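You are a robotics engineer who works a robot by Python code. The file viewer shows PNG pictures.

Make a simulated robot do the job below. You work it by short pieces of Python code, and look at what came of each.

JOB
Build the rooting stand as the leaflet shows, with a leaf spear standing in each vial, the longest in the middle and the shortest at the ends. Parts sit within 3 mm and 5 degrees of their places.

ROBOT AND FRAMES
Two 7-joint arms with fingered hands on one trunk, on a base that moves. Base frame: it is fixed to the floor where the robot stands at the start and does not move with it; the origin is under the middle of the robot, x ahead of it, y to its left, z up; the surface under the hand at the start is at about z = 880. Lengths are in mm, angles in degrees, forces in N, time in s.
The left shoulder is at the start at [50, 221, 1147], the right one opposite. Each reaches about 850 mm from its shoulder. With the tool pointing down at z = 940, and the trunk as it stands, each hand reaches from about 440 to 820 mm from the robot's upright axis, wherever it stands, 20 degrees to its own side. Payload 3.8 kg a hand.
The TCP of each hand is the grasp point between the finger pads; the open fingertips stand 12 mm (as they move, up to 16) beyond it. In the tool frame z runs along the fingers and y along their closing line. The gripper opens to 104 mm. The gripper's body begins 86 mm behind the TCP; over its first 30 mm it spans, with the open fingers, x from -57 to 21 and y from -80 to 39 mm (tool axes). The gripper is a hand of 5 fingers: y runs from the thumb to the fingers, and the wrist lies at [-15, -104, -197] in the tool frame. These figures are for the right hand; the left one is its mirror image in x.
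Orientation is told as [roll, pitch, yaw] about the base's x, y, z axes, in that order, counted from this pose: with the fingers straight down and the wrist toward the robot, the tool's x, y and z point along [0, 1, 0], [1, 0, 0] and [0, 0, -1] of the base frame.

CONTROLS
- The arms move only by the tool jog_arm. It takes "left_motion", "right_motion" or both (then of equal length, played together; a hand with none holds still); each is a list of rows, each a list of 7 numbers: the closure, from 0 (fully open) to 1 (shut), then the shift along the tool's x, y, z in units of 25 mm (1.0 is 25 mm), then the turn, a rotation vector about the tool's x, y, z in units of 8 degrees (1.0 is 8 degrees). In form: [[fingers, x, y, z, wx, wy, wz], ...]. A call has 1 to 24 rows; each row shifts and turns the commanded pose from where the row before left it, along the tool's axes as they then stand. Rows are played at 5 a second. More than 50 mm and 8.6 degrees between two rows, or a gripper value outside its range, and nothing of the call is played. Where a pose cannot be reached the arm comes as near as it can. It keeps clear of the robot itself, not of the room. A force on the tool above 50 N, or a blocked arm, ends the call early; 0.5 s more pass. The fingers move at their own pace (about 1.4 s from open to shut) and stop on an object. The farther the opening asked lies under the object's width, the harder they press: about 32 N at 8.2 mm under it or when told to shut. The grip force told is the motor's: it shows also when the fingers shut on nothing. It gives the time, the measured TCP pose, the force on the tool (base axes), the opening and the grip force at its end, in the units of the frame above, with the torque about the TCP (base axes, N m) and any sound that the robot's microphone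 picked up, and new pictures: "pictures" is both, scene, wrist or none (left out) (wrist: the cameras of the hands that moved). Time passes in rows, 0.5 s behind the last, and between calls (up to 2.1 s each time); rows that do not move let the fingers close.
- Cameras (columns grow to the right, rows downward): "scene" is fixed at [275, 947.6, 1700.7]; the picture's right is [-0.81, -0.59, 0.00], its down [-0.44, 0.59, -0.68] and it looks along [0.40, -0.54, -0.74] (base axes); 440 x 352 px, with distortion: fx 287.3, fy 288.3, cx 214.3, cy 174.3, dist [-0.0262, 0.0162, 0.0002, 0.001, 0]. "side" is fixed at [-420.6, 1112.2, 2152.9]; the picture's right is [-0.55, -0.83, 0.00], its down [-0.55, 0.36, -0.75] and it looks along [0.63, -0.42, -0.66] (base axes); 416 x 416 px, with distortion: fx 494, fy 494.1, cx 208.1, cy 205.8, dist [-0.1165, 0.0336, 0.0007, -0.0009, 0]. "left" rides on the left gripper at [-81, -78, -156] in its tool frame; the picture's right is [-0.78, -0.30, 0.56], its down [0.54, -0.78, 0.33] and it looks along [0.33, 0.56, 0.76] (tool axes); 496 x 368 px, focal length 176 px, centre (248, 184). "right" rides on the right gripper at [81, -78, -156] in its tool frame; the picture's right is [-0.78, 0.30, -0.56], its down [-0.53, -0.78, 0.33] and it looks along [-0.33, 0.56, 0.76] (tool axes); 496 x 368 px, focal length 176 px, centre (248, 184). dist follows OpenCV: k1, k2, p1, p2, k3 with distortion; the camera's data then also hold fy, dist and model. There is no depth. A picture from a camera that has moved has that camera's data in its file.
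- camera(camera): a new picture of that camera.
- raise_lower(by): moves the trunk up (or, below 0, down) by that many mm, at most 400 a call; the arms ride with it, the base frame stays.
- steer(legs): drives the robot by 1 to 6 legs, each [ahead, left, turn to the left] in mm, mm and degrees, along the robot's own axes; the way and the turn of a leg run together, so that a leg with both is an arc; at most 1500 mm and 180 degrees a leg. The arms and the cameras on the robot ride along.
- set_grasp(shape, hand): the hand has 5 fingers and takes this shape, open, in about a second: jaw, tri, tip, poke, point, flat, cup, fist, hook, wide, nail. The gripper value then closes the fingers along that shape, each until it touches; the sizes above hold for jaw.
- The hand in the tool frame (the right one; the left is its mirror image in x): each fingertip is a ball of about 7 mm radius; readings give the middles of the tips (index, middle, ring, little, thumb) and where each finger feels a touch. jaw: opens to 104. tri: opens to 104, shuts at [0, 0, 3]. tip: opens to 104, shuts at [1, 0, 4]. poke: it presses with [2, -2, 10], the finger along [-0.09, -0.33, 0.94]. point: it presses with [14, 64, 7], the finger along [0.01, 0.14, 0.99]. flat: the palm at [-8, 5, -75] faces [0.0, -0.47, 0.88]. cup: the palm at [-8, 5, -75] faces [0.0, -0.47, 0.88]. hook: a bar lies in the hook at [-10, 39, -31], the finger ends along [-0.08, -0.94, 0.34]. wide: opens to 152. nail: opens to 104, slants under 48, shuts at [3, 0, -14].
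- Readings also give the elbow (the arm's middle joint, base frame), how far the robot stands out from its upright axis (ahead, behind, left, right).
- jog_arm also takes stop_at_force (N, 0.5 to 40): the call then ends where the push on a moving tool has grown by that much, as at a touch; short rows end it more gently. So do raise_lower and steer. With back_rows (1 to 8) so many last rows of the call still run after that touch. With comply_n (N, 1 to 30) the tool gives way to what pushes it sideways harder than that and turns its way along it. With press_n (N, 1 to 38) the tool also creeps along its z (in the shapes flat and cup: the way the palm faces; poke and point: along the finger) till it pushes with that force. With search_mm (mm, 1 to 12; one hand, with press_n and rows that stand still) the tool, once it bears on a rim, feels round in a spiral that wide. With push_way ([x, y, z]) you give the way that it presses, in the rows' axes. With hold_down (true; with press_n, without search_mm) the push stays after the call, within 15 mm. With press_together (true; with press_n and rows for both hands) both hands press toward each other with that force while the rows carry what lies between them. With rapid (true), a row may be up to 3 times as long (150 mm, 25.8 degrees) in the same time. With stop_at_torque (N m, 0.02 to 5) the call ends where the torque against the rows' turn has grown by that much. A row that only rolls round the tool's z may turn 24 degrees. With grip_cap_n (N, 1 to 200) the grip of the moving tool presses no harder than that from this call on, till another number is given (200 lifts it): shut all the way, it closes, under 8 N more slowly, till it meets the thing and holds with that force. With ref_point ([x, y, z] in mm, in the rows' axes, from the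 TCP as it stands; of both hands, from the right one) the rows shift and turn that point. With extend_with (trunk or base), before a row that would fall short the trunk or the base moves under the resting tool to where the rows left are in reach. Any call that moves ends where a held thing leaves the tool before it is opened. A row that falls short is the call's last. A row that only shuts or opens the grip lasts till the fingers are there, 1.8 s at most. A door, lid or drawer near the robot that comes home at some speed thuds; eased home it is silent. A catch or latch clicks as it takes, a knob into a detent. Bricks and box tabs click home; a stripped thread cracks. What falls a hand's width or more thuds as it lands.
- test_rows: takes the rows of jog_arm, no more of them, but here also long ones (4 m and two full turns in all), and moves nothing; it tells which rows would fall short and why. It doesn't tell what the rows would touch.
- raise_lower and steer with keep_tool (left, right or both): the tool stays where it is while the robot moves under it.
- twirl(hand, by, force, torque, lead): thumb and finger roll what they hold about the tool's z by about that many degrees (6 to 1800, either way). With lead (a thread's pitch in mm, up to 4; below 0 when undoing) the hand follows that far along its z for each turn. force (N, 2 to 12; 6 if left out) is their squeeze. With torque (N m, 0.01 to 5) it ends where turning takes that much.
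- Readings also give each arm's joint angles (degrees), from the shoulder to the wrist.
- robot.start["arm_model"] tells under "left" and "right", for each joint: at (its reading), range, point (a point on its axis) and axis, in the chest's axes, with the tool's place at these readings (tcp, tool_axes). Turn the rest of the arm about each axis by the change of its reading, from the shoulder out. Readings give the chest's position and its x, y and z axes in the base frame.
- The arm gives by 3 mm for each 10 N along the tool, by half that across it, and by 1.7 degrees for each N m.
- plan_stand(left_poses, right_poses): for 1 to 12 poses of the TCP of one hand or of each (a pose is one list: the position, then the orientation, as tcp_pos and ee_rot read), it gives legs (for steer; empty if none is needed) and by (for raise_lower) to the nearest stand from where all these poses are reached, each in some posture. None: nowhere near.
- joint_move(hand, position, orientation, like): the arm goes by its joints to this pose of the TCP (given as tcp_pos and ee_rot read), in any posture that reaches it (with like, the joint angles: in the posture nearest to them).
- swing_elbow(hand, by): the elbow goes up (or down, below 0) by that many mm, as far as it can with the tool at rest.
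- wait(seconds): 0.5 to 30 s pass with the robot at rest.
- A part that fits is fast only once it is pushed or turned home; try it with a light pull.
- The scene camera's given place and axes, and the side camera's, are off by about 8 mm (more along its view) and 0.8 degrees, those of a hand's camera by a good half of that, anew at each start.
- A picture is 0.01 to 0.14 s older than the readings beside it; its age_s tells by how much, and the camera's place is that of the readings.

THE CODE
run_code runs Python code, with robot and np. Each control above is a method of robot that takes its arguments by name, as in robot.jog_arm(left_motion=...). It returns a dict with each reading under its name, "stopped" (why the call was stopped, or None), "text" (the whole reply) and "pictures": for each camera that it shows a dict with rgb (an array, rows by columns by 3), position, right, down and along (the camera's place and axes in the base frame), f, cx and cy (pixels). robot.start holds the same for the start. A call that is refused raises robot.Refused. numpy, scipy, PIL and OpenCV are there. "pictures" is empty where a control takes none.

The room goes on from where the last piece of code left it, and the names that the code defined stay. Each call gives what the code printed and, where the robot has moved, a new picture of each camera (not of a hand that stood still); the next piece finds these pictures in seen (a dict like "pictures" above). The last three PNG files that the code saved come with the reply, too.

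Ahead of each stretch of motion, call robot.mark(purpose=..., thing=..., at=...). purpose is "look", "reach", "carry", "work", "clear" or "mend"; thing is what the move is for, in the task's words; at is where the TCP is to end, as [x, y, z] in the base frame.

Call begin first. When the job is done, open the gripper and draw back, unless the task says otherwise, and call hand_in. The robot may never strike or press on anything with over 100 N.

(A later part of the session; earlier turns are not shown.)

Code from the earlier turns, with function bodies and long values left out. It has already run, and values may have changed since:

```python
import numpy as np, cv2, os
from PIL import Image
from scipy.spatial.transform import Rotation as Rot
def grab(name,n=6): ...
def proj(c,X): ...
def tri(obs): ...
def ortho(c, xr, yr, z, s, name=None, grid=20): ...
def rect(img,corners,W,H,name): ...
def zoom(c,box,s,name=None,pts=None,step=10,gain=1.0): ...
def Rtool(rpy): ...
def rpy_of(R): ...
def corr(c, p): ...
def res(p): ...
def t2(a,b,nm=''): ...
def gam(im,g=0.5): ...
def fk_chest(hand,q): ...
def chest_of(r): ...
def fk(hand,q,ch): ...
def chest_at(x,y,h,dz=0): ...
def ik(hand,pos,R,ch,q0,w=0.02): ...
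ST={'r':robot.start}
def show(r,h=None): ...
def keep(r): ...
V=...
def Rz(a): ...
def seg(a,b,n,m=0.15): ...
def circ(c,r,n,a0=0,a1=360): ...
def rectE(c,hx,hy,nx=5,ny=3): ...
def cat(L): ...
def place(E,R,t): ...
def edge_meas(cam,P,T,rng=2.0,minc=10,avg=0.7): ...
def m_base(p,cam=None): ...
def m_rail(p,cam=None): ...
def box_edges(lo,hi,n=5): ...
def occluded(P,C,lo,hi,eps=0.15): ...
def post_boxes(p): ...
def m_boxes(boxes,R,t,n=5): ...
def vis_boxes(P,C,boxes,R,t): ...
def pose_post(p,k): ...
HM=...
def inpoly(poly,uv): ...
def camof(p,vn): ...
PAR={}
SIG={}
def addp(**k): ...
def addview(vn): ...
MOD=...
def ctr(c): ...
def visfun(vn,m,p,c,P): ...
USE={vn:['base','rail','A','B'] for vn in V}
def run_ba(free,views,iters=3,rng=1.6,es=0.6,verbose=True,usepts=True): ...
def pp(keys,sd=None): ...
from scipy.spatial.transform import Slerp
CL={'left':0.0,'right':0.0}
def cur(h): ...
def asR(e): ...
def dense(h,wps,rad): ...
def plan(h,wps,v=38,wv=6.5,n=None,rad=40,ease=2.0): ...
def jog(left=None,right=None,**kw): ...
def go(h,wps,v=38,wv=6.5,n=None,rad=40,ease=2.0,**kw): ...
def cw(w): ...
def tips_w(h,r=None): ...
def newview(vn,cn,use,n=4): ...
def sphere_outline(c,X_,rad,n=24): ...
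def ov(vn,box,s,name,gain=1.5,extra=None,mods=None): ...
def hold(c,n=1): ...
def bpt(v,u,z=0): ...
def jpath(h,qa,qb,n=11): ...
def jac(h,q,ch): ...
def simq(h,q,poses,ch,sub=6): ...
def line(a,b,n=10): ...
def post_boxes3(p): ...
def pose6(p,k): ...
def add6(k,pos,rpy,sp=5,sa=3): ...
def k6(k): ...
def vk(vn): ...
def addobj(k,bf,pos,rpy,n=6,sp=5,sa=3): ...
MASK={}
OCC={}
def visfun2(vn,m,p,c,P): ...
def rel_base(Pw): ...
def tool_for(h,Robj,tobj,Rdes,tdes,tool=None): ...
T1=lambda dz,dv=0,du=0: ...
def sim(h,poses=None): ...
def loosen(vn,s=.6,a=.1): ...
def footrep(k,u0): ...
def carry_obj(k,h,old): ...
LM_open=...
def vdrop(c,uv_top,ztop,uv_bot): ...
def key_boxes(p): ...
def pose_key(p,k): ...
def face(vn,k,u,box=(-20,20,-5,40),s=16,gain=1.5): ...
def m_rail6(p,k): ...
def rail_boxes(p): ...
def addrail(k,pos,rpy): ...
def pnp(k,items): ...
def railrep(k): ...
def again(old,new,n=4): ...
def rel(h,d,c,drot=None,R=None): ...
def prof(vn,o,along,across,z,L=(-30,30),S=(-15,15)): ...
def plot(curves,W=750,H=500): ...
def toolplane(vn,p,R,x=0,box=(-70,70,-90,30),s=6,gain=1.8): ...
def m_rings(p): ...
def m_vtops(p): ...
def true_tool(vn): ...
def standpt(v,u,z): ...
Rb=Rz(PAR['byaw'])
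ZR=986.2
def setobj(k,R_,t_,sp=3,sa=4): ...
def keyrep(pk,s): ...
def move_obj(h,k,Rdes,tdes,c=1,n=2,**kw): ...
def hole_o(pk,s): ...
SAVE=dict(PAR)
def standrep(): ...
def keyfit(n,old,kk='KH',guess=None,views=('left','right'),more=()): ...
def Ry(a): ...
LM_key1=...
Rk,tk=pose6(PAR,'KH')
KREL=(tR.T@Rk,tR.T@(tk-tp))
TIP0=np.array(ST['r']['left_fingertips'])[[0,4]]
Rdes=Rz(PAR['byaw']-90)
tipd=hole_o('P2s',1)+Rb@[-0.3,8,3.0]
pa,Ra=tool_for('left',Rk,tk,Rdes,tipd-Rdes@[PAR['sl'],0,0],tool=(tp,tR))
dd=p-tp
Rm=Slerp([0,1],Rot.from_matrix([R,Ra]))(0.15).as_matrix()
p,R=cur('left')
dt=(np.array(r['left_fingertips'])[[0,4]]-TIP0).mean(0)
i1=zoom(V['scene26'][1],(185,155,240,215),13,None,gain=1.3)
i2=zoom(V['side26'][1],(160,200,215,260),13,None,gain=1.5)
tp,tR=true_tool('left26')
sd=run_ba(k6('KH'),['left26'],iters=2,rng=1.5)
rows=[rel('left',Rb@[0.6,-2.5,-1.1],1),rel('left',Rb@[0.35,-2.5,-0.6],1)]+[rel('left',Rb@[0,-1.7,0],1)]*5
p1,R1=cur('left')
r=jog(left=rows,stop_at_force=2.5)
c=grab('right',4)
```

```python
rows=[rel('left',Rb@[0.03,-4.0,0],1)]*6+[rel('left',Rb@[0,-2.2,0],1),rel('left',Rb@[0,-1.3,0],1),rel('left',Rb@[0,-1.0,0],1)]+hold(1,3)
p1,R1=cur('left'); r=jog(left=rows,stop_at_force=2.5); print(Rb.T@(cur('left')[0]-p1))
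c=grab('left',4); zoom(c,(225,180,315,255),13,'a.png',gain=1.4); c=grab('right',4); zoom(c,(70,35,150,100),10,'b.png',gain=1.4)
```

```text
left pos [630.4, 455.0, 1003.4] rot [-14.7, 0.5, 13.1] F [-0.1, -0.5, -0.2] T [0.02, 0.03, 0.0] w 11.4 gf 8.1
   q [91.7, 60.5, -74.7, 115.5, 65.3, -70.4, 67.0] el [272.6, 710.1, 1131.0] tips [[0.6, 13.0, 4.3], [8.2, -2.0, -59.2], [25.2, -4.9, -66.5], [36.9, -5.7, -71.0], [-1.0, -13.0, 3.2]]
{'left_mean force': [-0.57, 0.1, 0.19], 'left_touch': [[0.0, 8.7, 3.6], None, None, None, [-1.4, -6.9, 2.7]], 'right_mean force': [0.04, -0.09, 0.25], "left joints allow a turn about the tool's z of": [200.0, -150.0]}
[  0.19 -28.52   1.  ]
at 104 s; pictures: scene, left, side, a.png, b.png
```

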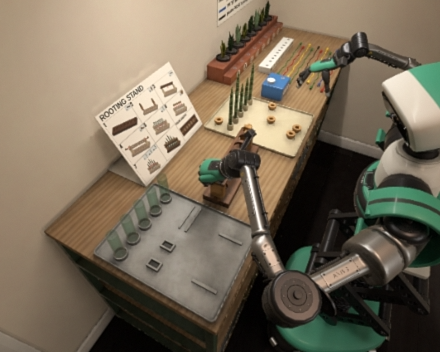

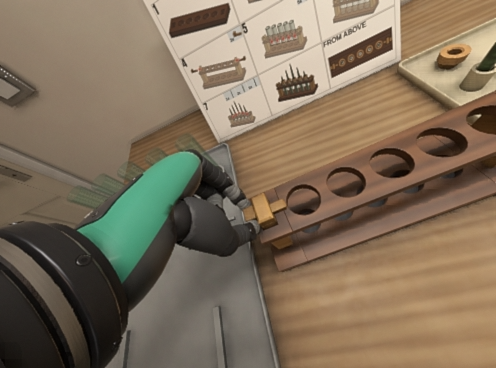

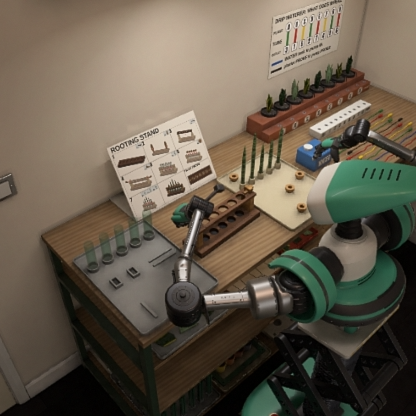

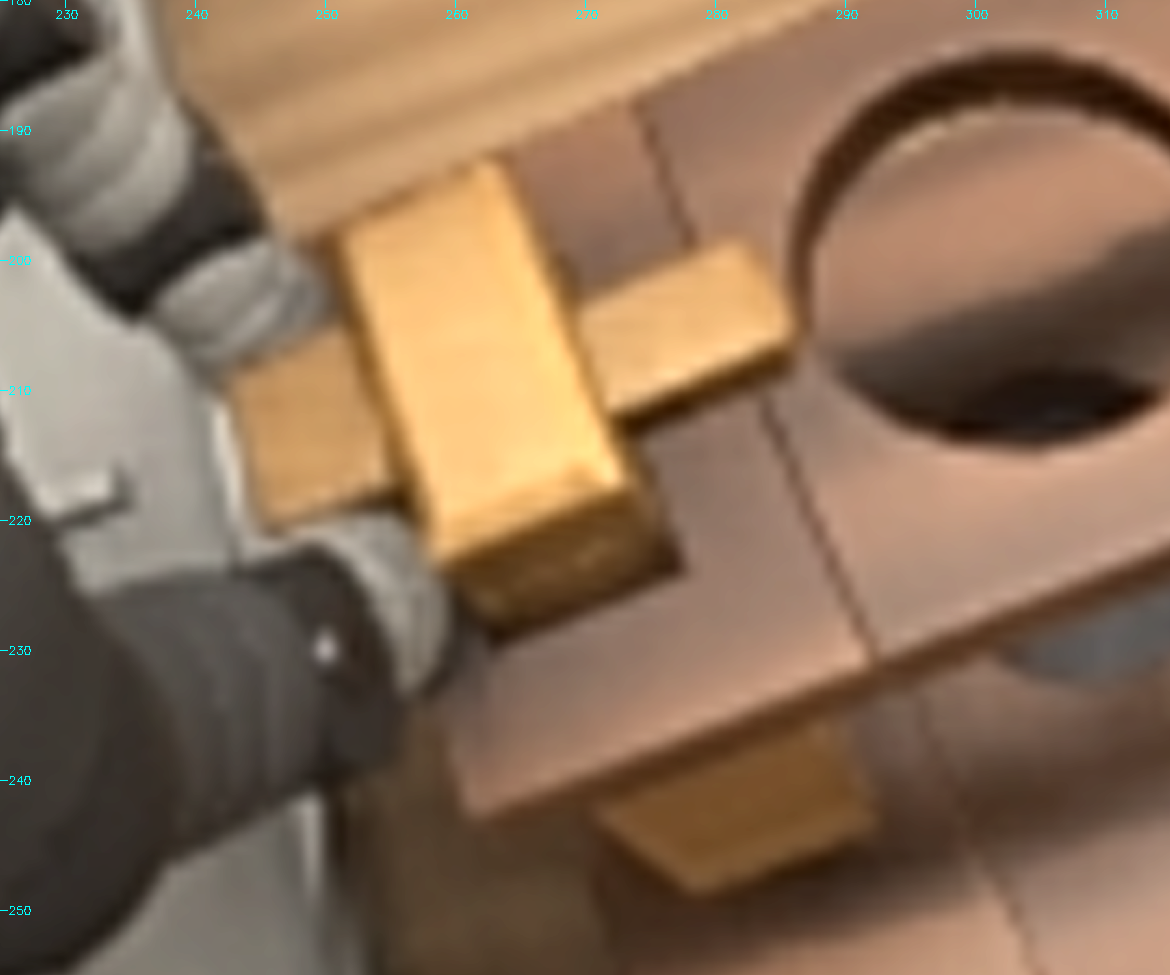

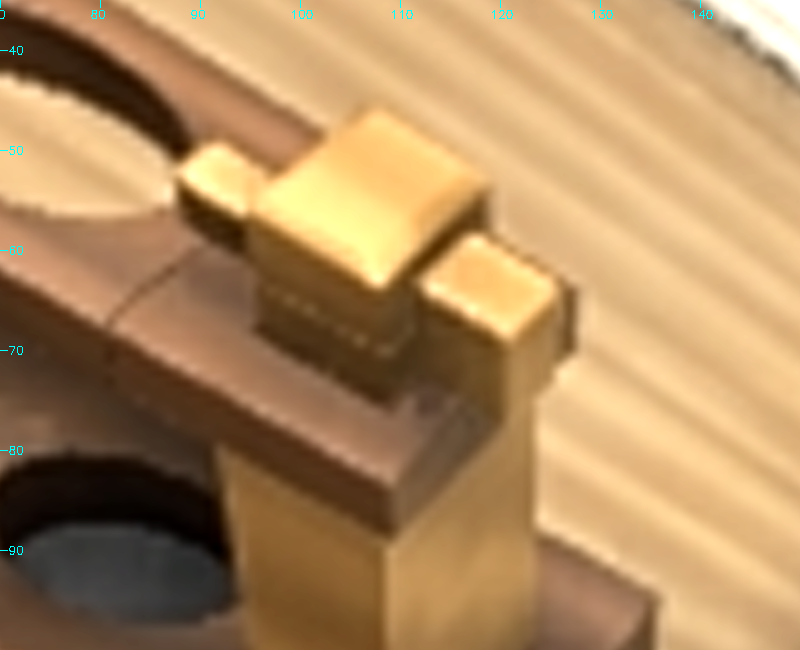

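```python
newview('left27','left',['P2s','RH','base','bout','KH']); loosen('left27',1,.15); MASK['left27']=[LM_key1]; OCC['left27']=['P1s','KR']
setobj('KH',Rz(PAR['byaw']-90),hole_o('P2s',1)+Rb@[0,0,1.5],2,3); SIG['KHz']=(ZR+1.5,.4)
sd=run_ba(vk('left27')+k6('KH')+k6('P2s'),['left27'],iters=4,rng=2.0); keyrep('P2s',1); standrep()
ov('left27',(225,180,315,255),13,'a.png',gain=1.4)
# vial radius from silhouettes
def cyl_sil(c,P0,P1,r,n=10,m=0.1):
    ax=P1-P0; L=np.linalg.norm(ax); ax=ax/L; d=c['position']-P0; d-=ax*(d@ax); D=np.linalg.norm(d); d/=D; e=np.cross(ax,d); ca=r/D; sa=np.sqrt(1-ca*ca)
    return [seg(P0+r*(ca*d+s*sa*e),P1+r*(ca*d+s*sa*e),n,m) for s in(-1,1)]
for vn in ['left2','left3','left7','left11','left16','right1','left1']:
    c=camof(PAR,vn); out=[]
    for i in range(5):
        P0_=np.array([PAR[f'G{i}x'],PAR[f'G{i}y'],915.]); P1_=P0_+[0,0,80]; o=[]
        for P,T in cyl_sil(c,P0_,P1_,16.5,14):
            uv,nv,ok=edge_meas(c,P,T,2.2,minc=6); ok&=~inpoly(HM[V[vn][0]],uv)
            if ok.sum()<6: o.append(np.nan); continue
            rad=P-np.array([P0_[0],P0_[1],0])*[1,1,0]-P*[0,0,1]; rad/=np.linalg.norm(rad,axis=1)[:,None]
            g=((proj(c,P+rad)-proj(c,P))*nv).sum(1); d=((uv-proj(c,P))*nv).sum(1)/g; o.append(16.5+np.median(d[ok]))
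        out.append(np.round(o,1).tolist())
    print(vn,out)
```

```text
left27 P2s 48 med|r| px 0.23; left27 RH 133 med|r| px 0.13; left27 base 20 med|r| px 0.24; left27 bout 28 med|r| px 0.18; left27 KH 63 med|r| px 0.21; 
tip [  0.24 -31.38   1.54] head [0.23 1.11 1.49] dir [ 0. -1.  0.] up [-0.04  0.    1.  ]
P1s foot [0.04 0.63 0.04] shoulder [-0.12  0.24  0.04] lean deg [-0.13 -0.32]
P2s foot [ 0.49  0.37 -1.36] shoulder [ 0.39 -0.38 -1.36] lean deg [-0.09 -0.63]
rail [-0.44  0.25 81.67] [0.04, 0.45, 11.62]
left2 [[nan, 16.7], [15.1, 17.0], [15.9, 16.6], [16.5, 16.7], [16.9, 16.9]]
left3 [[nan, 16.8], [15.3, 17.2], [15.9, 16.9], [16.4, 16.9], [16.7, 17.2]]
left7 [[nan, nan], [nan, 17.1], [15.5, 17.0], [15.9, 16.9], [16.4, 17.1]]
left11 [[15.8, 16.9], [15.4, 17.1], [15.6, 16.8], [15.9, 16.6], [15.7, 16.9]]
left16 [[16.2, 16.6], [15.8, 16.7], [16.1, 16.5], [16.3, 16.1], [nan, nan]]
right1 [[nan, nan], [16.5, 17.3], [16.3, 17.2], [15.4, 17.0], [16.0, 16.5]]
left1 [[15.6, 16.7], [15.4, 16.9], [15.6, 16.6], [15.8, 16.5], [15.9, 16.6]]
at 104 s; pictures: a.png
```

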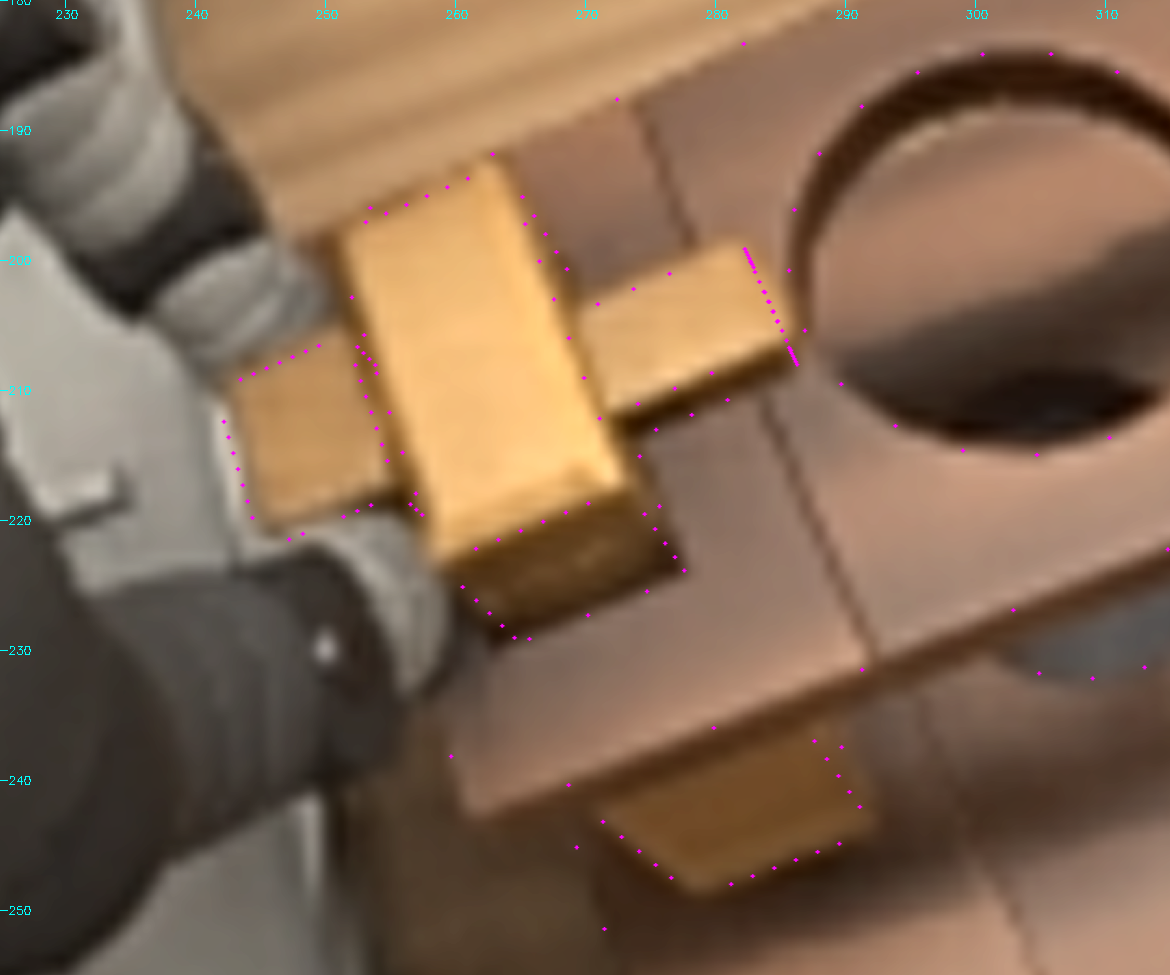

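```python
r=jog(left=[rel('left',Rb@[0,-1.5,0],1)]+hold(1,3),stop_at_force=3)
p,R=cur('left')
robot.mark(purpose='clear',thing='key',at=[float(x) for x in p+Rb@[10,35,45]])
r=jog(left=hold(cw(30))+[rel('left',Rb@[0,5,5],cw(30)),rel('left',Rb@[3,16,22],cw(44)),rel('left',Rb@[7,14,18],cw(60))])
r=keep(robot.set_grasp(shape='tri',hand='left')); CL['left']=0
for a in k6('P2s'): PAR[a]=SAVE[a]
addobj('KL',key_boxes,hole_o('P2s',1)+Rb@[0,0.5,1],[0,0,PAR['byaw']-90],n=6,sp=2,sa=3); SIG['KLz']=(ZR+1,0.5)
newview('left28','left',['P2s','RH','base','bout','KL','rings']); loosen('left28',1,.15); MASK['left28']=[LM_open]; OCC['left28']=['P1s','KR']
again('right24','right28'); loosen('right28',1,.15)
sd=run_ba(vk('left28')+vk('right28')+k6('KL')+k6('P2s')+k6('P1s')+k6('RH'),['left28','right28'],iters=4,rng=2.0); setobj('KH',*pose6(PAR,'KL')); keyrep('P2s',1); standrep()
ov('left28',(260,120,420,260),8,'a.png',gain=1.4)
```

```text
left pos [630.8, 454.0, 1002.5] rot [-14.7, 0.5, 13.1] F [0.1, 0.7, 0.5] T [0.03, 0.01, 0.0] w 12.3 gf 8.4
   q [91.7, 60.3, -74.8, 115.7, 65.1, -70.6, 67.3] el [271.0, 708.2, 1134.6] tips [[-0.6, 13.1, 3.6], [8.2, -2.0, -59.2], [25.2, -4.9, -66.5], [36.9, -5.7, -71.0], [-1.0, -13.0, 3.2]]
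{'left_mean force': [-0.47, 0.79, 1.1], 'left_touch': [[-1.3, 8.5, 3.7], None, None, None, [-0.4, -8.3, 2.4]], 'right_mean force': [-0.02, 0.2, 0.08], "left joints allow a turn about the tool's z of": [200.0, -130.0]}
left pos [632.6, 491.4, 1048.8] rot [-14.7, 0.5, 13.1] F [-0.4, -0.1, 0.9] T [-0.01, -0.03, 0.02] w 57.5 gf 0.1
   q [96.3, 63.3, -72.3, 111.8, 73.0, -72.8, 59.5] el [258.5, 714.1, 1147.6] tips [[-0.3, 37.0, 4.1], [8.9, -3.1, -47.5], [24.9, -7.1, -56.1], [35.9, -7.6, -61.7], [-0.2, -37.6, 2.8]]
{"left joints allow a turn about the tool's z of": [150.0, -150.0]}
left28 P2s 56 med|r| px 0.32; left28 RH 129 med|r| px 0.15; left28 base 11 med|r| px 0.24; left28 bout 30 med|r| px 0.13; left28 KL 80 med|r| px 0.4; left28 rings 52 med|r| px 0.09; right28 RH 59 med|r| px 0.12; right28 P1s 62 med|r| px 0.16; right28 base 46 med|r| px 0.11; right28 KR 56 med|r| px 0.18; right28 bout 23 med|r| px 0.11; 
tip [ -0.01 -31.91   2.19] head [-0.04  0.56  1.07] dir [ 0.   -1.    0.03] up [0.02 0.03 1.  ]
P1s foot [-1.84 -0.06  1.07] shoulder [-1.41 -0.41  1.06] lean deg [ 0.36 -0.29]
P2s foot [ 0.54 -1.1  -0.36] shoulder [ 0.19 -1.16 -0.36] lean deg [-0.29 -0.05]
rail [-0.37 -0.46 81.79] [-0.14, 0.27, 11.37]
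at 108 s; pictures: scene, left, side, a.png
```

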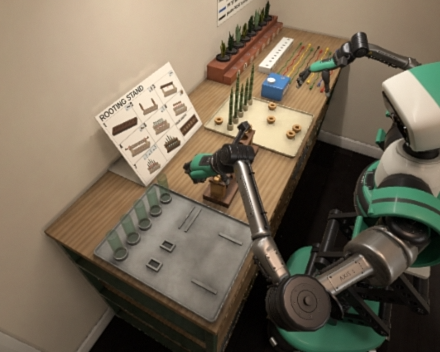

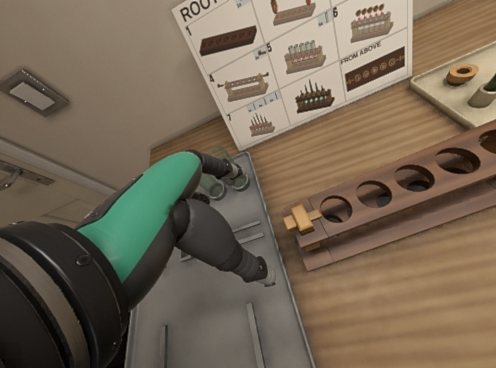

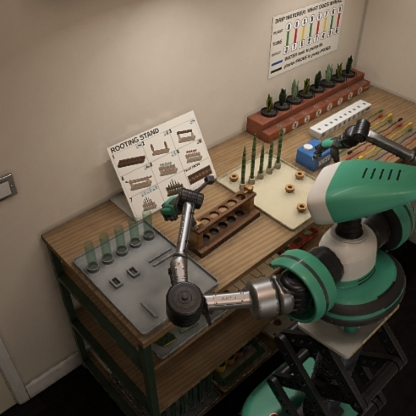

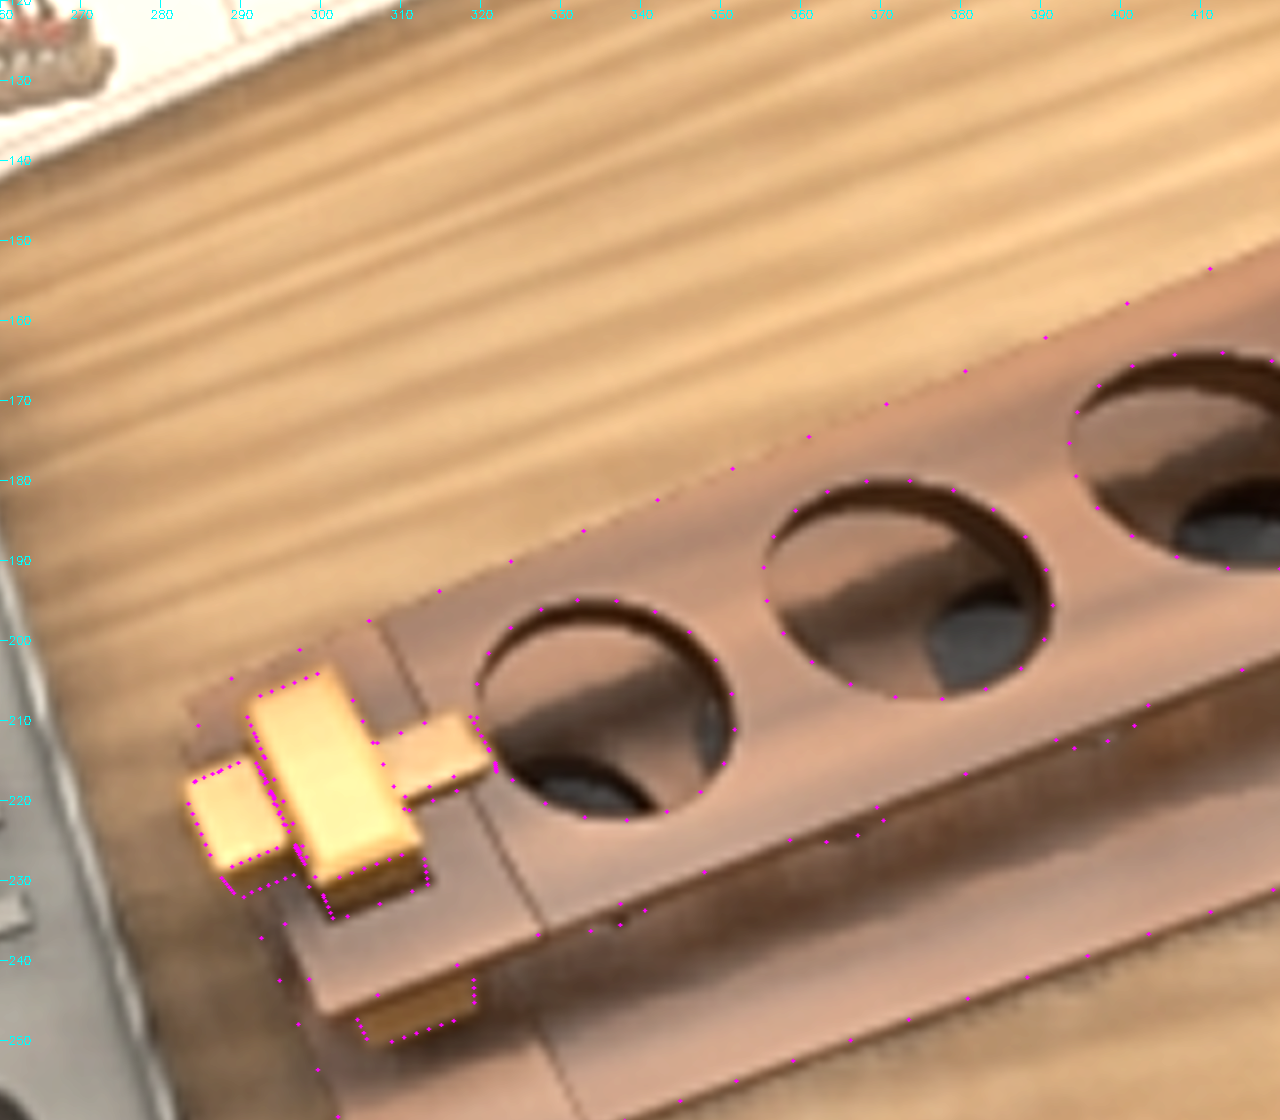

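```python
for k,s in(('P1s',-1),('P2s',1)): setobj(k,Rb,bpt(0,s*PAR['md'],PAR['ph']+0.3),1,1)
setobj('RH',Rb,bpt(-0.3,-0.2,81.7),1,.5)
ch=chest_of(ST['r']); q=np.array(ST['r']['left_joint angles']); p,R=cur('left'); last=(p,R)
G=[np.array([PAR[f'G{i}x'],PAR[f'G{i}y']]) for i in range(5)][::-1]
for j in range(5):
    h=standpt(0,47*(2-j),0)[:2]; yaw=[0,0,11.5]
    for tg in [(np.r_[G[j],1040],yaw),(np.r_[G[j],1000],yaw),(np.r_[G[j],1040],yaw),(np.r_[h+[50,60],1135],yaw),(np.r_[h,1130],yaw),(np.r_[h,1000],yaw),(np.r_[h,1040],yaw)]:
        qq=simq('left',q,line(last,tg,5),ch,2); q=qq[-1]; last=tg
        print(j,np.round(tg[0]),np.round(q),'j6min',round(qq[:,5].min()))
```

```text
0 [ 779.  553. 1040.] [101.  37. -78.  67.  67. -72.  34.] j6min -74
0 [ 779.  553. 1000.] [ 97.  38. -79.  69.  65. -68.  36.] j6min -71
0 [ 779.  553. 1040.] [101.  37. -78.  67.  67. -72.  34.] j6min -72
0 [ 693.  456. 1135.] [110.  39. -75.  89.  69. -90.  50.] j6min -90
0 [ 643.  396. 1130.] [111.  38. -75. 101.  70. -95.  63.] j6min -95
0 [ 643.  396. 1000.] [ 99.  42. -82. 110.  59. -85.  70.] j6min -93
0 [ 643.  396. 1040.] [103.  41. -80. 108.  63. -88.  68.] j6min -88
1 [ 770.  612. 1040.] [101.  43. -78.  65.  70. -70.  27.] j6min -84
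1 [ 770.  612. 1000.] [ 97.  44. -79.  67.  68. -66.  28.] j6min -69
1 [ 770.  612. 1040.] [101.  42. -78.  65.  70. -70.  26.] j6min -70
1 [ 702.  410. 1135.] [111.  32. -77.  86.  69. -90.  54.] j6min -90
1 [ 652.  350. 1130.] [112.  30. -76.  97.  69. -95.  66.] j6min -95
1 [ 652.  350. 1000.] [101.  34. -85. 106.  58. -86.  74.] j6min -94
1 [ 652.  350. 1040.] [104.  33. -82. 104.  62. -89.  72.] j6min -89
2 [ 762.  672. 1040.] [101.  46. -78.  61.  74. -68.  18.] j6min -84
2 [ 762.  672. 1000.] [ 98.  47. -79.  62.  73. -64.  20.] j6min -67
2 [ 762.  672. 1040.] [102.  46. -78.  60.  74. -68.  18.] j6min -68
2 [ 711.  364. 1135.] [113.  25. -79.  81.  69. -90.  58.] j6min -90
2 [ 661.  304. 1130.] [114.  22. -79.  91.  69. -95.  69.] j6min -95
2 [ 661.  304. 1000.] [103.  26. -87. 100.  59. -86.  78.] j6min -93
2 [ 661.  304. 1040.] [106.  25. -84.  98.  63. -89.  75.] j6min -89
3 [ 753.  731. 1040.] [102.  48. -79.  53.  79. -66.   8.] j6min -84
3 [ 753.  731. 1000.] [ 99.  48. -80.  53.  79. -62.   9.] j6min -65
3 [ 753.  731. 1040.] [103.  47. -79.  51.  79. -66.   7.] j6min -66
3 [ 721.  318. 1135.] [115.  17. -82.  75.  70. -89.  60.] j6min -89
3 [ 671.  258. 1130.] [116.  13. -81.  83.  70. -94.  71.] j6min -94
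3 [ 671.  258. 1000.] [106.  17. -90.  93.  61. -85.  80.] j6min -92
3 [ 671.  258. 1040.] [109.  16. -87.  91.  64. -88.  78.] j6min -88
4 [ 744.  791. 1040.] [104.  47. -81.  42.  85. -64.  -3.] j6min -83
4 [ 744.  791. 1000.] [100.  46. -81.  39.  86. -61.  -5.] j6min -64
4 [ 744.  791. 1040.] [105.  44. -81.  35.  85. -65.  -6.] j6min -65
4 [ 730.  272. 1135.] [117.   9. -85.  68.  72. -87.  62.] j6min -87
4 [ 680.  212. 1130.] [119.   5. -85.  74.  73. -91.  72.] j6min -91
4 [ 680.  212. 1000.] [109.   8. -93.  84.  64. -83.  82.] j6min -90
4 [ 680.  212. 1040.] [112.   7. -90.  82.  67. -86.  79.] j6min -86
at 108 s; pictures: none, as the robot has not moved
```

```python
RV=Rtool([0,0,11.5]); VZ=1000.4
def vial_reach(j,first=None,Rv=RV,v=38):
    g=np.r_[G[j]+[0.2,-0.2],VZ]-Rv@np.array([0.2,-0.6,0]); p,R=cur('left')
    robot.mark(purpose='reach',thing='vial',at=[float(x) for x in g])
    wps=([] if first is None else [(first,None,None)])+[(g+[0,0,50],Rv,cw(56)),(g,Rv,cw(56))]
    rows=plan('left',wps,v=v,rad=([20] if first is not None else [])+[22],ease=2.5)
    for rw in rows: rw[0]=cw(56)
    print(len(rows)); sim('left'); return jog(left=rows)
r=vial_reach(0)
LM_tri=[(0,215),(85,220),(120,175),(170,148),(200,148),(232,160),(251,183),(249,197),(236,203),(222,200),(222,208),(238,236),(264,233),(268,250),(256,264),(225,272),(175,247),(162,272),(125,320),(120,368),(0,368)]
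newview('left29','left',['RH','P2s','KL','bout','base','rings']); loosen('left29',1,.15); MASK['left29']=[LM_tri]
ov('left29',(170,120,496,368),4.5,'a.png',gain=1.4,extra=circ(np.r_[G[0],1005.2],16.4,30)[0])
```

```text
8
q end [ 97.  38. -79.  69.  65. -68.  36.] min [ 96.  37. -79.  67.  65. -74.  34.] max [101.  62. -73. 111.  73. -68.  59.]
left pos [781.3, 552.7, 1001.6] rot [-0.3, -0.1, 11.8] F [0.6, 0.5, 1.3] T [-0.03, 0.0, 0.05] w 55.9 gf 0.1
   q [95.6, 37.8, -77.2, 68.1, 63.4, -68.6, 35.4] el [363.3, 641.8, 1147.1] tips [[-9.2, 34.9, 3.2], [9.2, 35.3, 4.3], [24.9, -7.1, -56.1], [35.9, -7.6, -61.7], [0.3, -35.9, 3.0]]
{"left joints allow a turn about the tool's z of": [60.0, -70.0]}
at 110 s; pictures: scene, left, side, a.png
```

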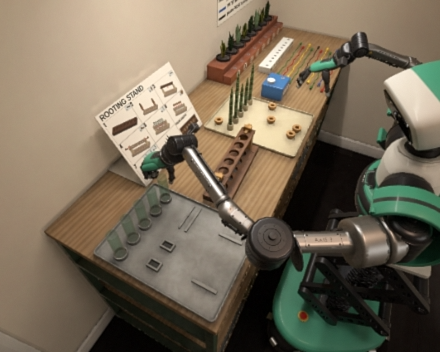

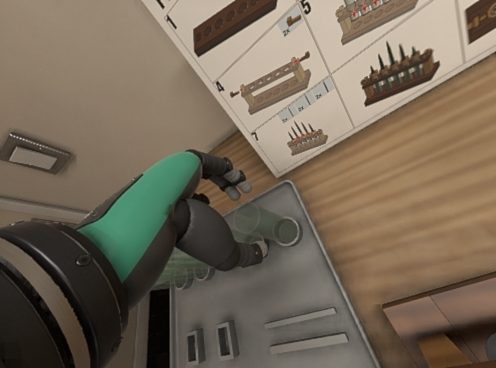

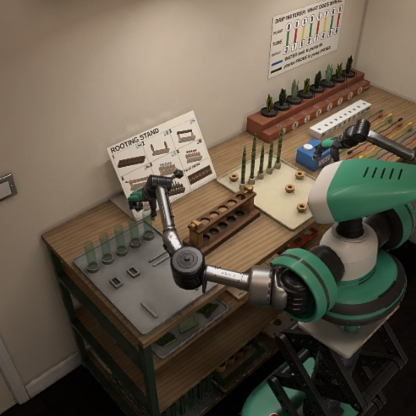

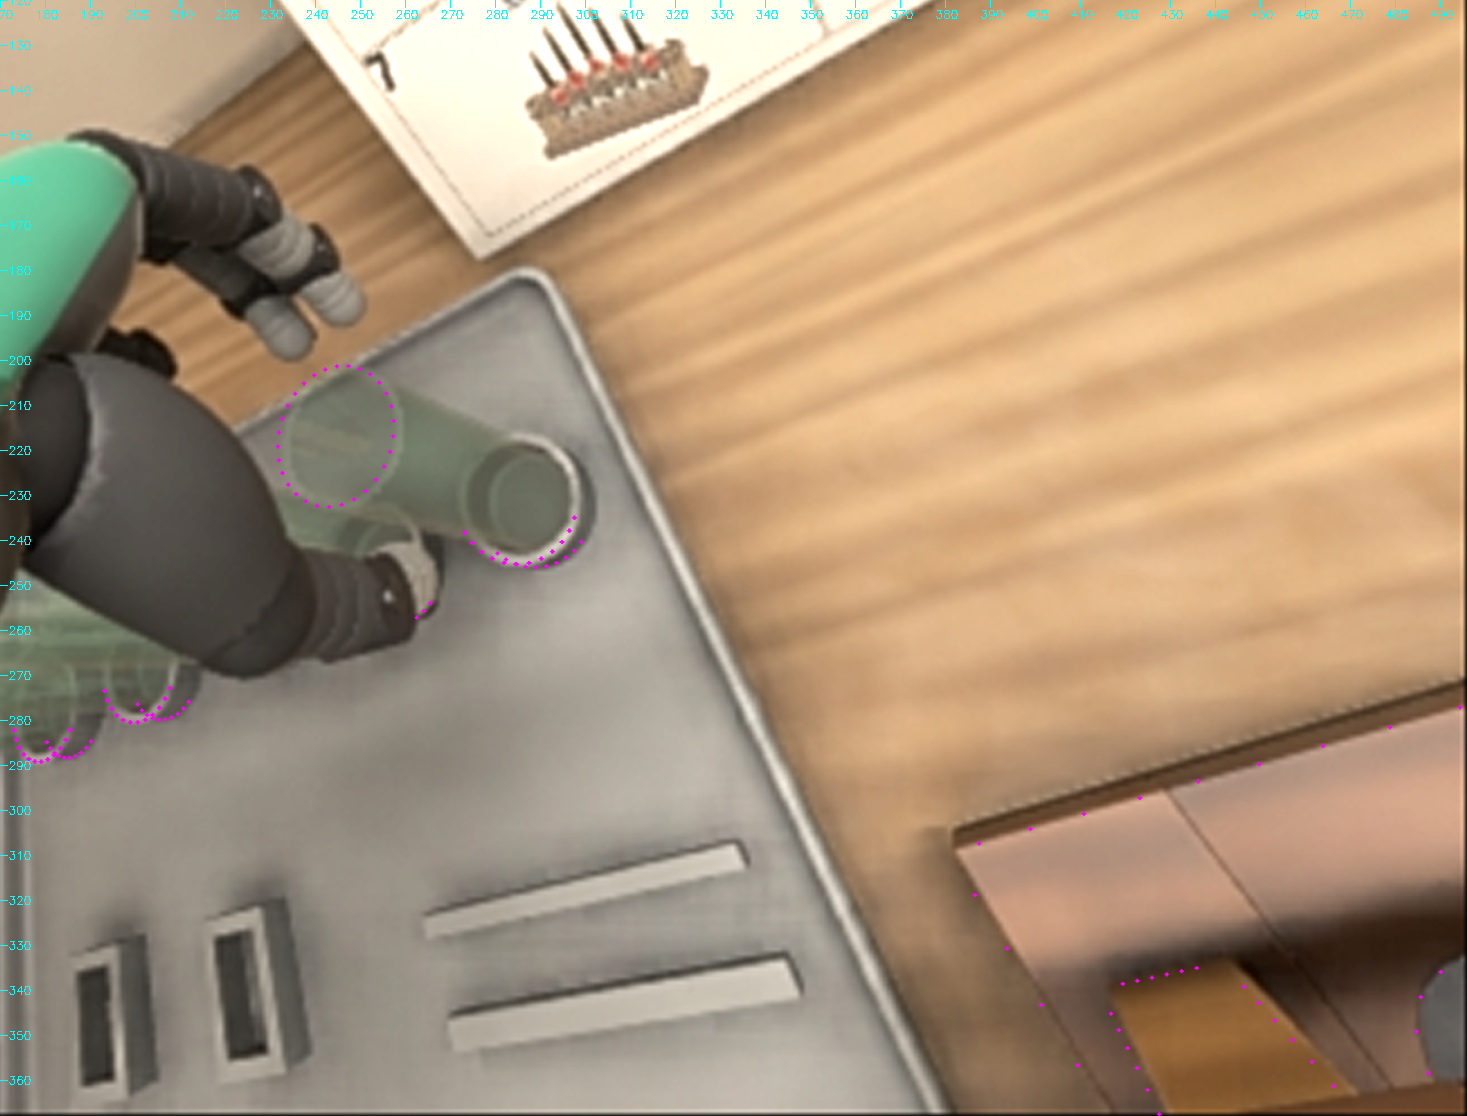

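```python
addp(vr=(16.4,0.5),vl=(119,4))
def vial_axis(p,k): return np.array([p[k+'bx'],p[k+'by'],p[k+'bz']]),np.array([p[k+'tx'],p[k+'ty'],p[k+'bz']+p['vl']])
def addvial(k,b,t,s=2,sz=0.7): addp(**{k+'bx':(b[0],s),k+'by':(b[1],s),k+'bz':(b[2],sz),k+'tx':(t[0],s),k+'ty':(t[1],s)})
def kvial(k): return [k+a for a in('bx','by','bz','tx','ty')]
def circ3(c,ax,r,n,ref,a0=0,a1=360):
    e1=ref-ax*(ref@ax); e1/=np.linalg.norm(e1); e2=np.cross(ax,e1); a=np.radians(np.linspace(a0,a1,n,endpoint=(a1-a0)<360))[:,None]
    return c+r*(e1*np.cos(a)+e2*np.sin(a)), -e1*np.sin(a)+e2*np.cos(a)
def vialmod(k,vn,top=True,bot=True,rng=(0.05,0.95)):
    C={'position':camof(PAR,vn)['position']}
    def f(p):
        b,t=vial_axis(p,k); ax=(t-b)/np.linalg.norm(t-b); L=cyl_sil(C,b+(t-b)*rng[0],b+(t-b)*rng[1],p['vr'],20,0)
        if top: L.append(circ3(t,ax,p['vr'],16,C['position']-t,100,260))
        if bot: L.append(circ3(b,ax,p['vr'],16,C['position']-b,-75,75))
        return cat(L)
    MOD[k+'@'+vn]=f; return k+'@'+vn
USE['left29']=['P2s','bout','base','rings']; OCC['left29']=['RH','KL']
sd=run_ba(vk('left29'),['left29'],iters=3,rng=2.5); tp,tR=true_tool('left29'); print(tp,rpy_of(tR))
addvial('W',np.r_[G[0],885.5],np.r_[G[0],0],1.2,0.3)
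vs=['left29','left11','left2','right1','left1','left16']; USEk={vn:USE[vn] for vn in vs}
for vn in vs: USE[vn]=[vialmod('W',vn,bot=False,rng=(0.2,0.95))]
sd=run_ba(kvial('W')+['vl','vr'],vs,iters=4,rng=2.0); pp(kvial('W')+['vl','vr'],sd)
ov('left29',(215,185,315,265),13,'a.png',gain=1.6); ov('left11',(225,0,300,90),10,'b.png',gain=1.3)
for vn in vs: USE[vn]=USEk[vn]
print('vial top in tool',tR.T@(vial_axis(PAR,'W')[1]-tp))
```

```text
left29 P2s 9 med|r| px 0.2; left29 bout 12 med|r| px 0.32; left29 base 3 med|r| px 0.8; left29 rings 101 med|r| px 0.18; 
[ 781.66  553.9  1002.28] [-0.44 -0.08 11.7 ]
left29 W@left29 41 med|r| px 0.38; left11 W@left11 40 med|r| px 0.13; left2 W@left2 50 med|r| px 0.36; right1 W@right1 56 med|r| px 0.28; left1 W@left1 54 med|r| px 0.16; left16 W@left16 6 med|r| px 0.28; 
Wbx=779.27±0.40, Wby=552.74±0.23, Wbz=885.50±0.30, Wtx=778.41±0.23, Wty=552.81±0.16, vl=119.42±0.38, vr=16.50±0.08
vial top in tool [-0.43 -3.4  -2.64]
at 110 s; pictures: a.png, b.png
```

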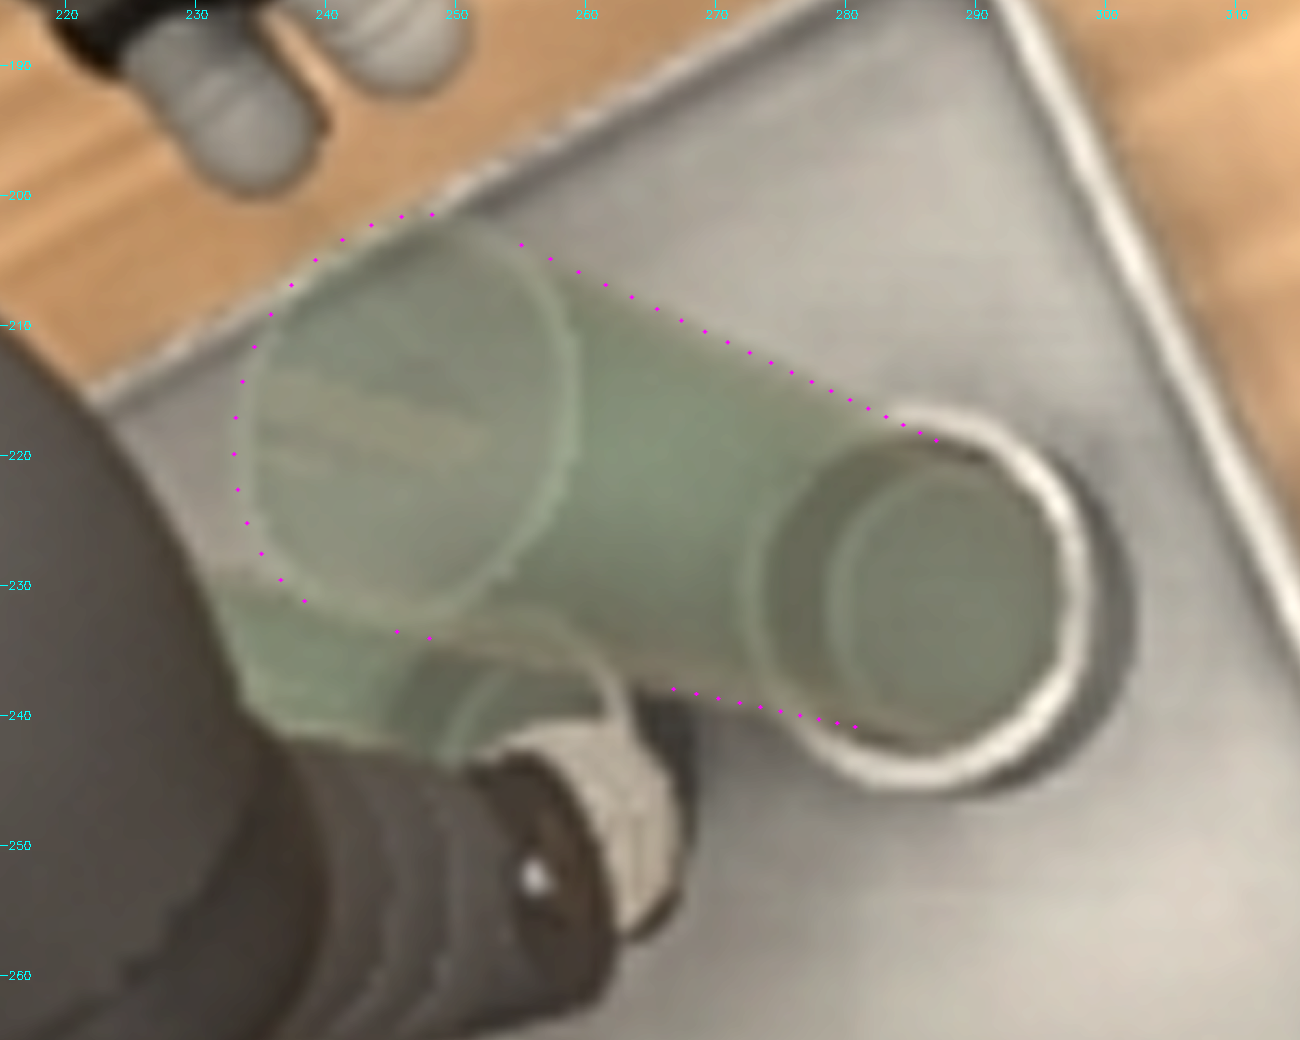

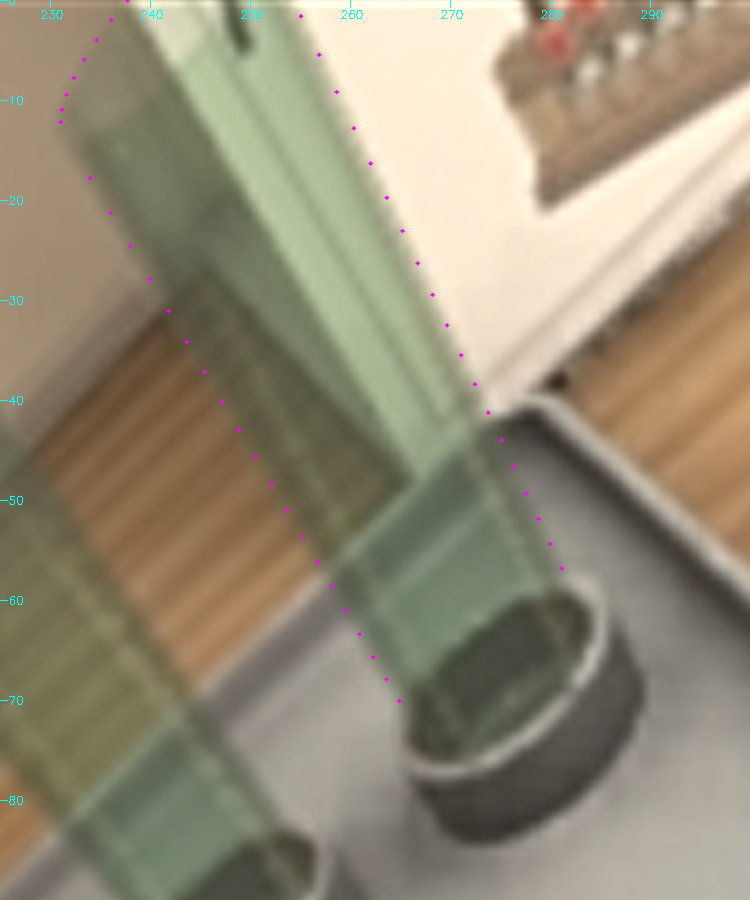

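```python
c=grab('left',4); zoom(c,(0,0,496,368),2,'a.png',step=20,gain=1.3)
c=grab('scene',4); zoom(c,(100,60,400,300),3.5,'b.png',step=20,gain=1.2)
print(USE['left29'], {k:round(v,2) for k,v in PAR.items() if k.startswith('W') or k in('vl','vr')})
```

```text
['P2s', 'bout', 'base', 'rings'] {'vr': np.float64(16.5), 'vl': np.float64(119.42), 'Wbx': np.float64(779.27), 'Wby': np.float64(552.74), 'Wbz': np.float64(885.5), 'Wtx': np.float64(778.41), 'Wty': np.float64(552.81)}
at 110 s; pictures: a.png, b.png
```

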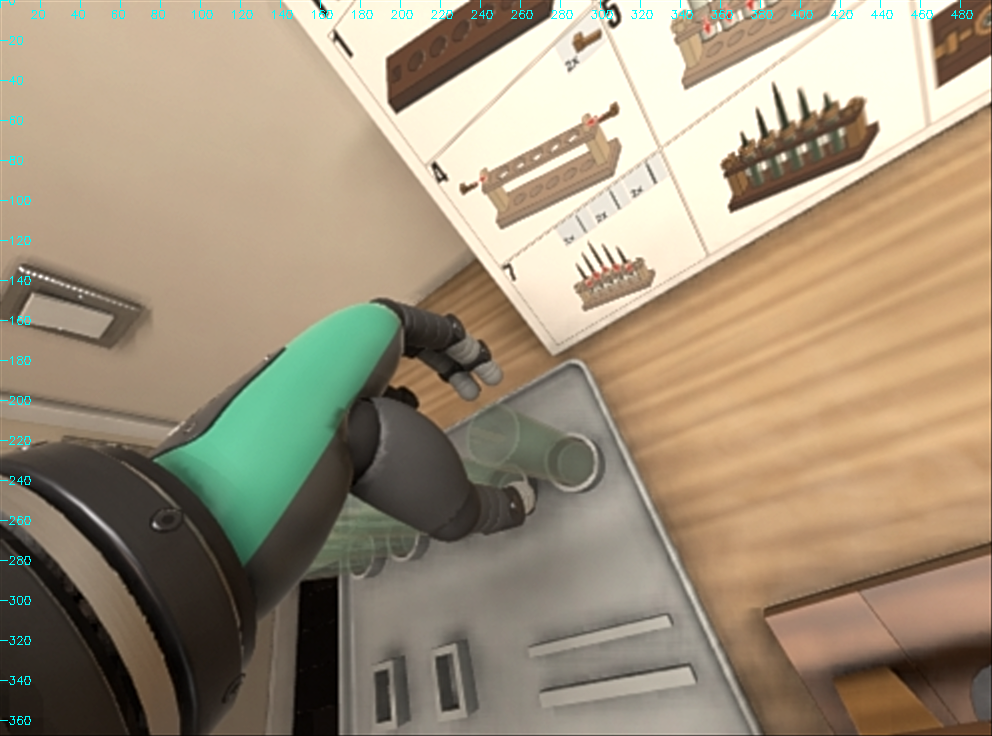

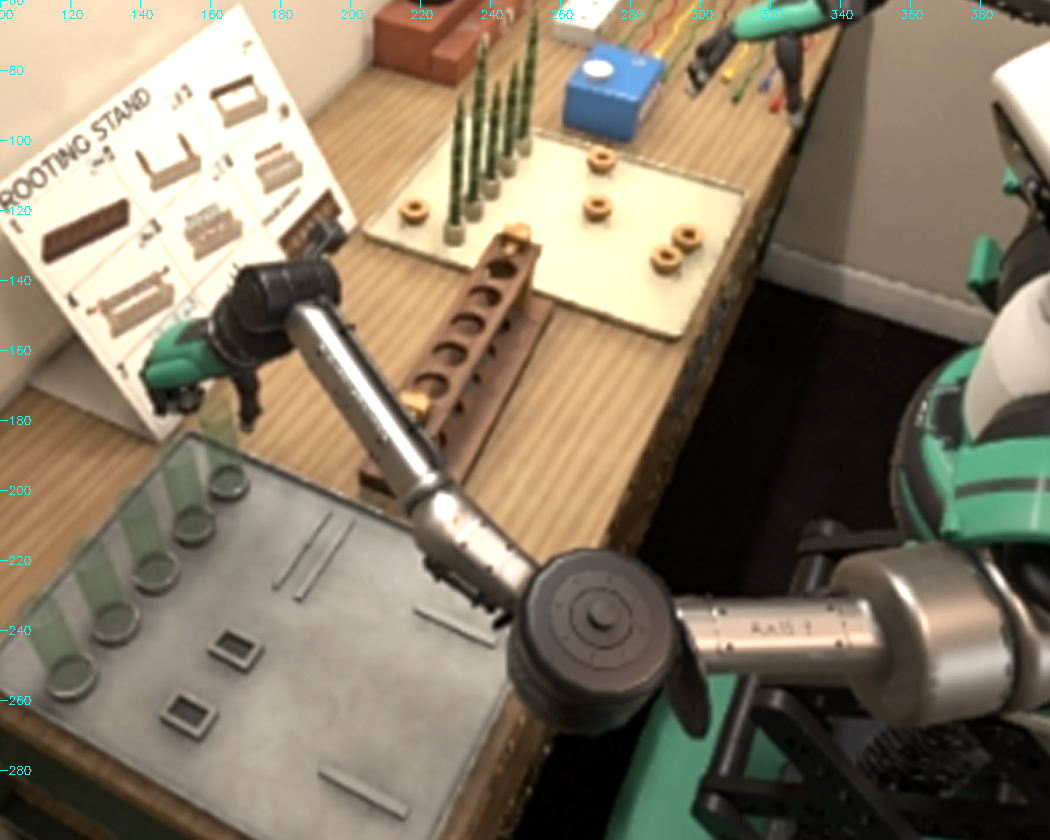

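```python
p,R=cur('left')
d=np.array([-0.6,-2.8,2.0])
rows=[[cw(56)]+list(d/25)+[0,0,0]]+hold(1,1)
r=jog(left=rows,grip_cap_n=12)
print(r['left_touch'] if 'left_touch' in r else [k for k in r if k.startswith('left')])
```

```text
left pos [778.6, 550.9, 999.0] rot [-0.3, -0.1, 11.8] F [0.0, 0.9, 1.1] T [0.02, 0.02, 0.02] w 25.5 gf 11.7
   q [95.3, 38.1, -77.2, 68.9, 63.1, -68.5, 36.0] el [361.7, 638.0, 1145.4] tips [[-9.6, 19.1, 3.7], [9.2, 19.8, 4.4], [25.1, -6.4, -60.4], [36.0, -7.5, -67.3], [-0.4, -22.0, 3.5]]
{'left_touch': [[-6.5, 15.0, 4.5], [7.4, 14.9, 4.1], None, None, [0.8, -17.3, 3.0]], "left joints allow a turn about the tool's z of": [60.0, -70.0]}
[[-6.5, 15.0, 4.5], [7.4, 14.9, 4.1], None, None, [0.8, -17.3, 3.0]]
at 113 s; pictures: scene, left, side
```

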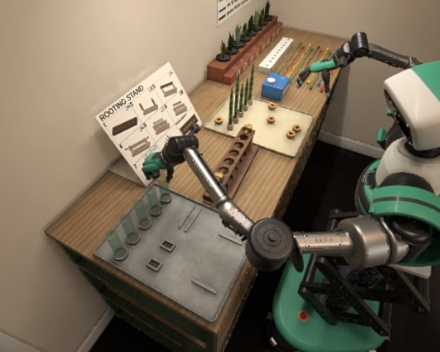

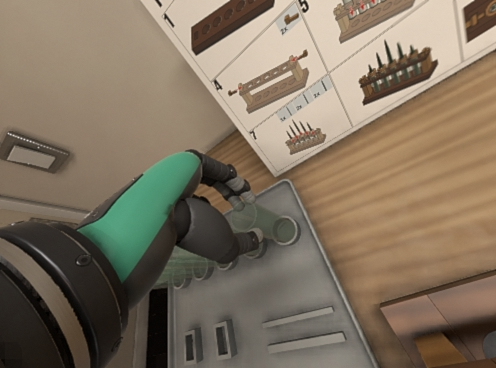

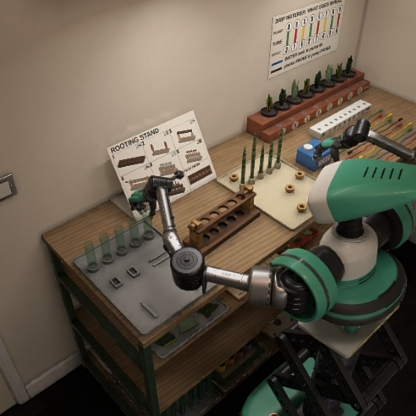

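```python
def vial_carry(u,Rv=RV,zh=1114.0,off=(0.3,-0.6)):
    p,R=cur('left')
    h=standpt(-0.15,u-0.1,0)-Rv@np.array([off[0],off[1],0])
    robot.mark(purpose='carry',thing='vial',at=[float(h[0]),float(h[1]),1000.0])
    wps=[(np.r_[p[:2],1140],None,1),(np.r_[h[:2],1140],Rv,1),(np.r_[h[:2],zh],Rv,1)]
    rows=plan('left',wps,v=34,rad=[70,24],ease=2.5)
    for rw in rows: rw[0]=1.0
    print(len(rows)); sim('left'); 
    return rows
rows=vial_carry(94)
for q,Q in plan.poses: print(np.round(q,1))
r=jog(left=rows); print(r['left_touch'])
```

```text
13
q end [107.  38. -74. 102.  68. -95.  63.] min [ 96.  34. -77.  63.  63. -96.  31.] max [109.  38. -73. 102.  69. -69.  63.]
[ 778.6  550.9 1003.1]
[ 778.6  550.9 1024.1]
[ 778.6  550.9 1055.8]
[ 777.7  549.9 1087.9]
[ 770.   541.  1117.4]
[ 752.9  521.4 1135.5]
[ 732.1  497.5 1140. ]
[ 710.9  473.3 1140. ]
[ 689.8  449.  1140. ]
[ 668.7  424.8 1140. ]
[ 648.5  401.6 1135.7]
[ 643.2  395.6 1117.7]
[ 643.2  395.6 1114. ]
left pos [641.8, 394.4, 1113.8] rot [0.2, -0.3, 11.3] F [0.3, 0.7, -0.4] T [0.01, 0.0, 0.0] w 25.6 gf 12.2
   q [108.2, 38.3, -75.0, 102.8, 68.1, -93.9, 63.6] el [353.7, 640.2, 1198.4] tips [[-9.6, 19.1, 3.7], [9.2, 19.8, 4.4], [26.2, -5.1, -66.6], [37.2, -5.4, -71.0], [-0.4, -22.0, 3.5]]
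{'left_touch': [[-6.7, 14.5, 3.3], [8.8, 14.8, 3.8], None, None, [1.4, -17.1, 2.4]], "left joints allow a turn about the tool's z of": [140.0, -110.0]}
[[-6.7, 14.5, 3.3], [8.8, 14.8, 3.8], None, None, [1.4, -17.1, 2.4]]
at 116 s; pictures: scene, left, side
```

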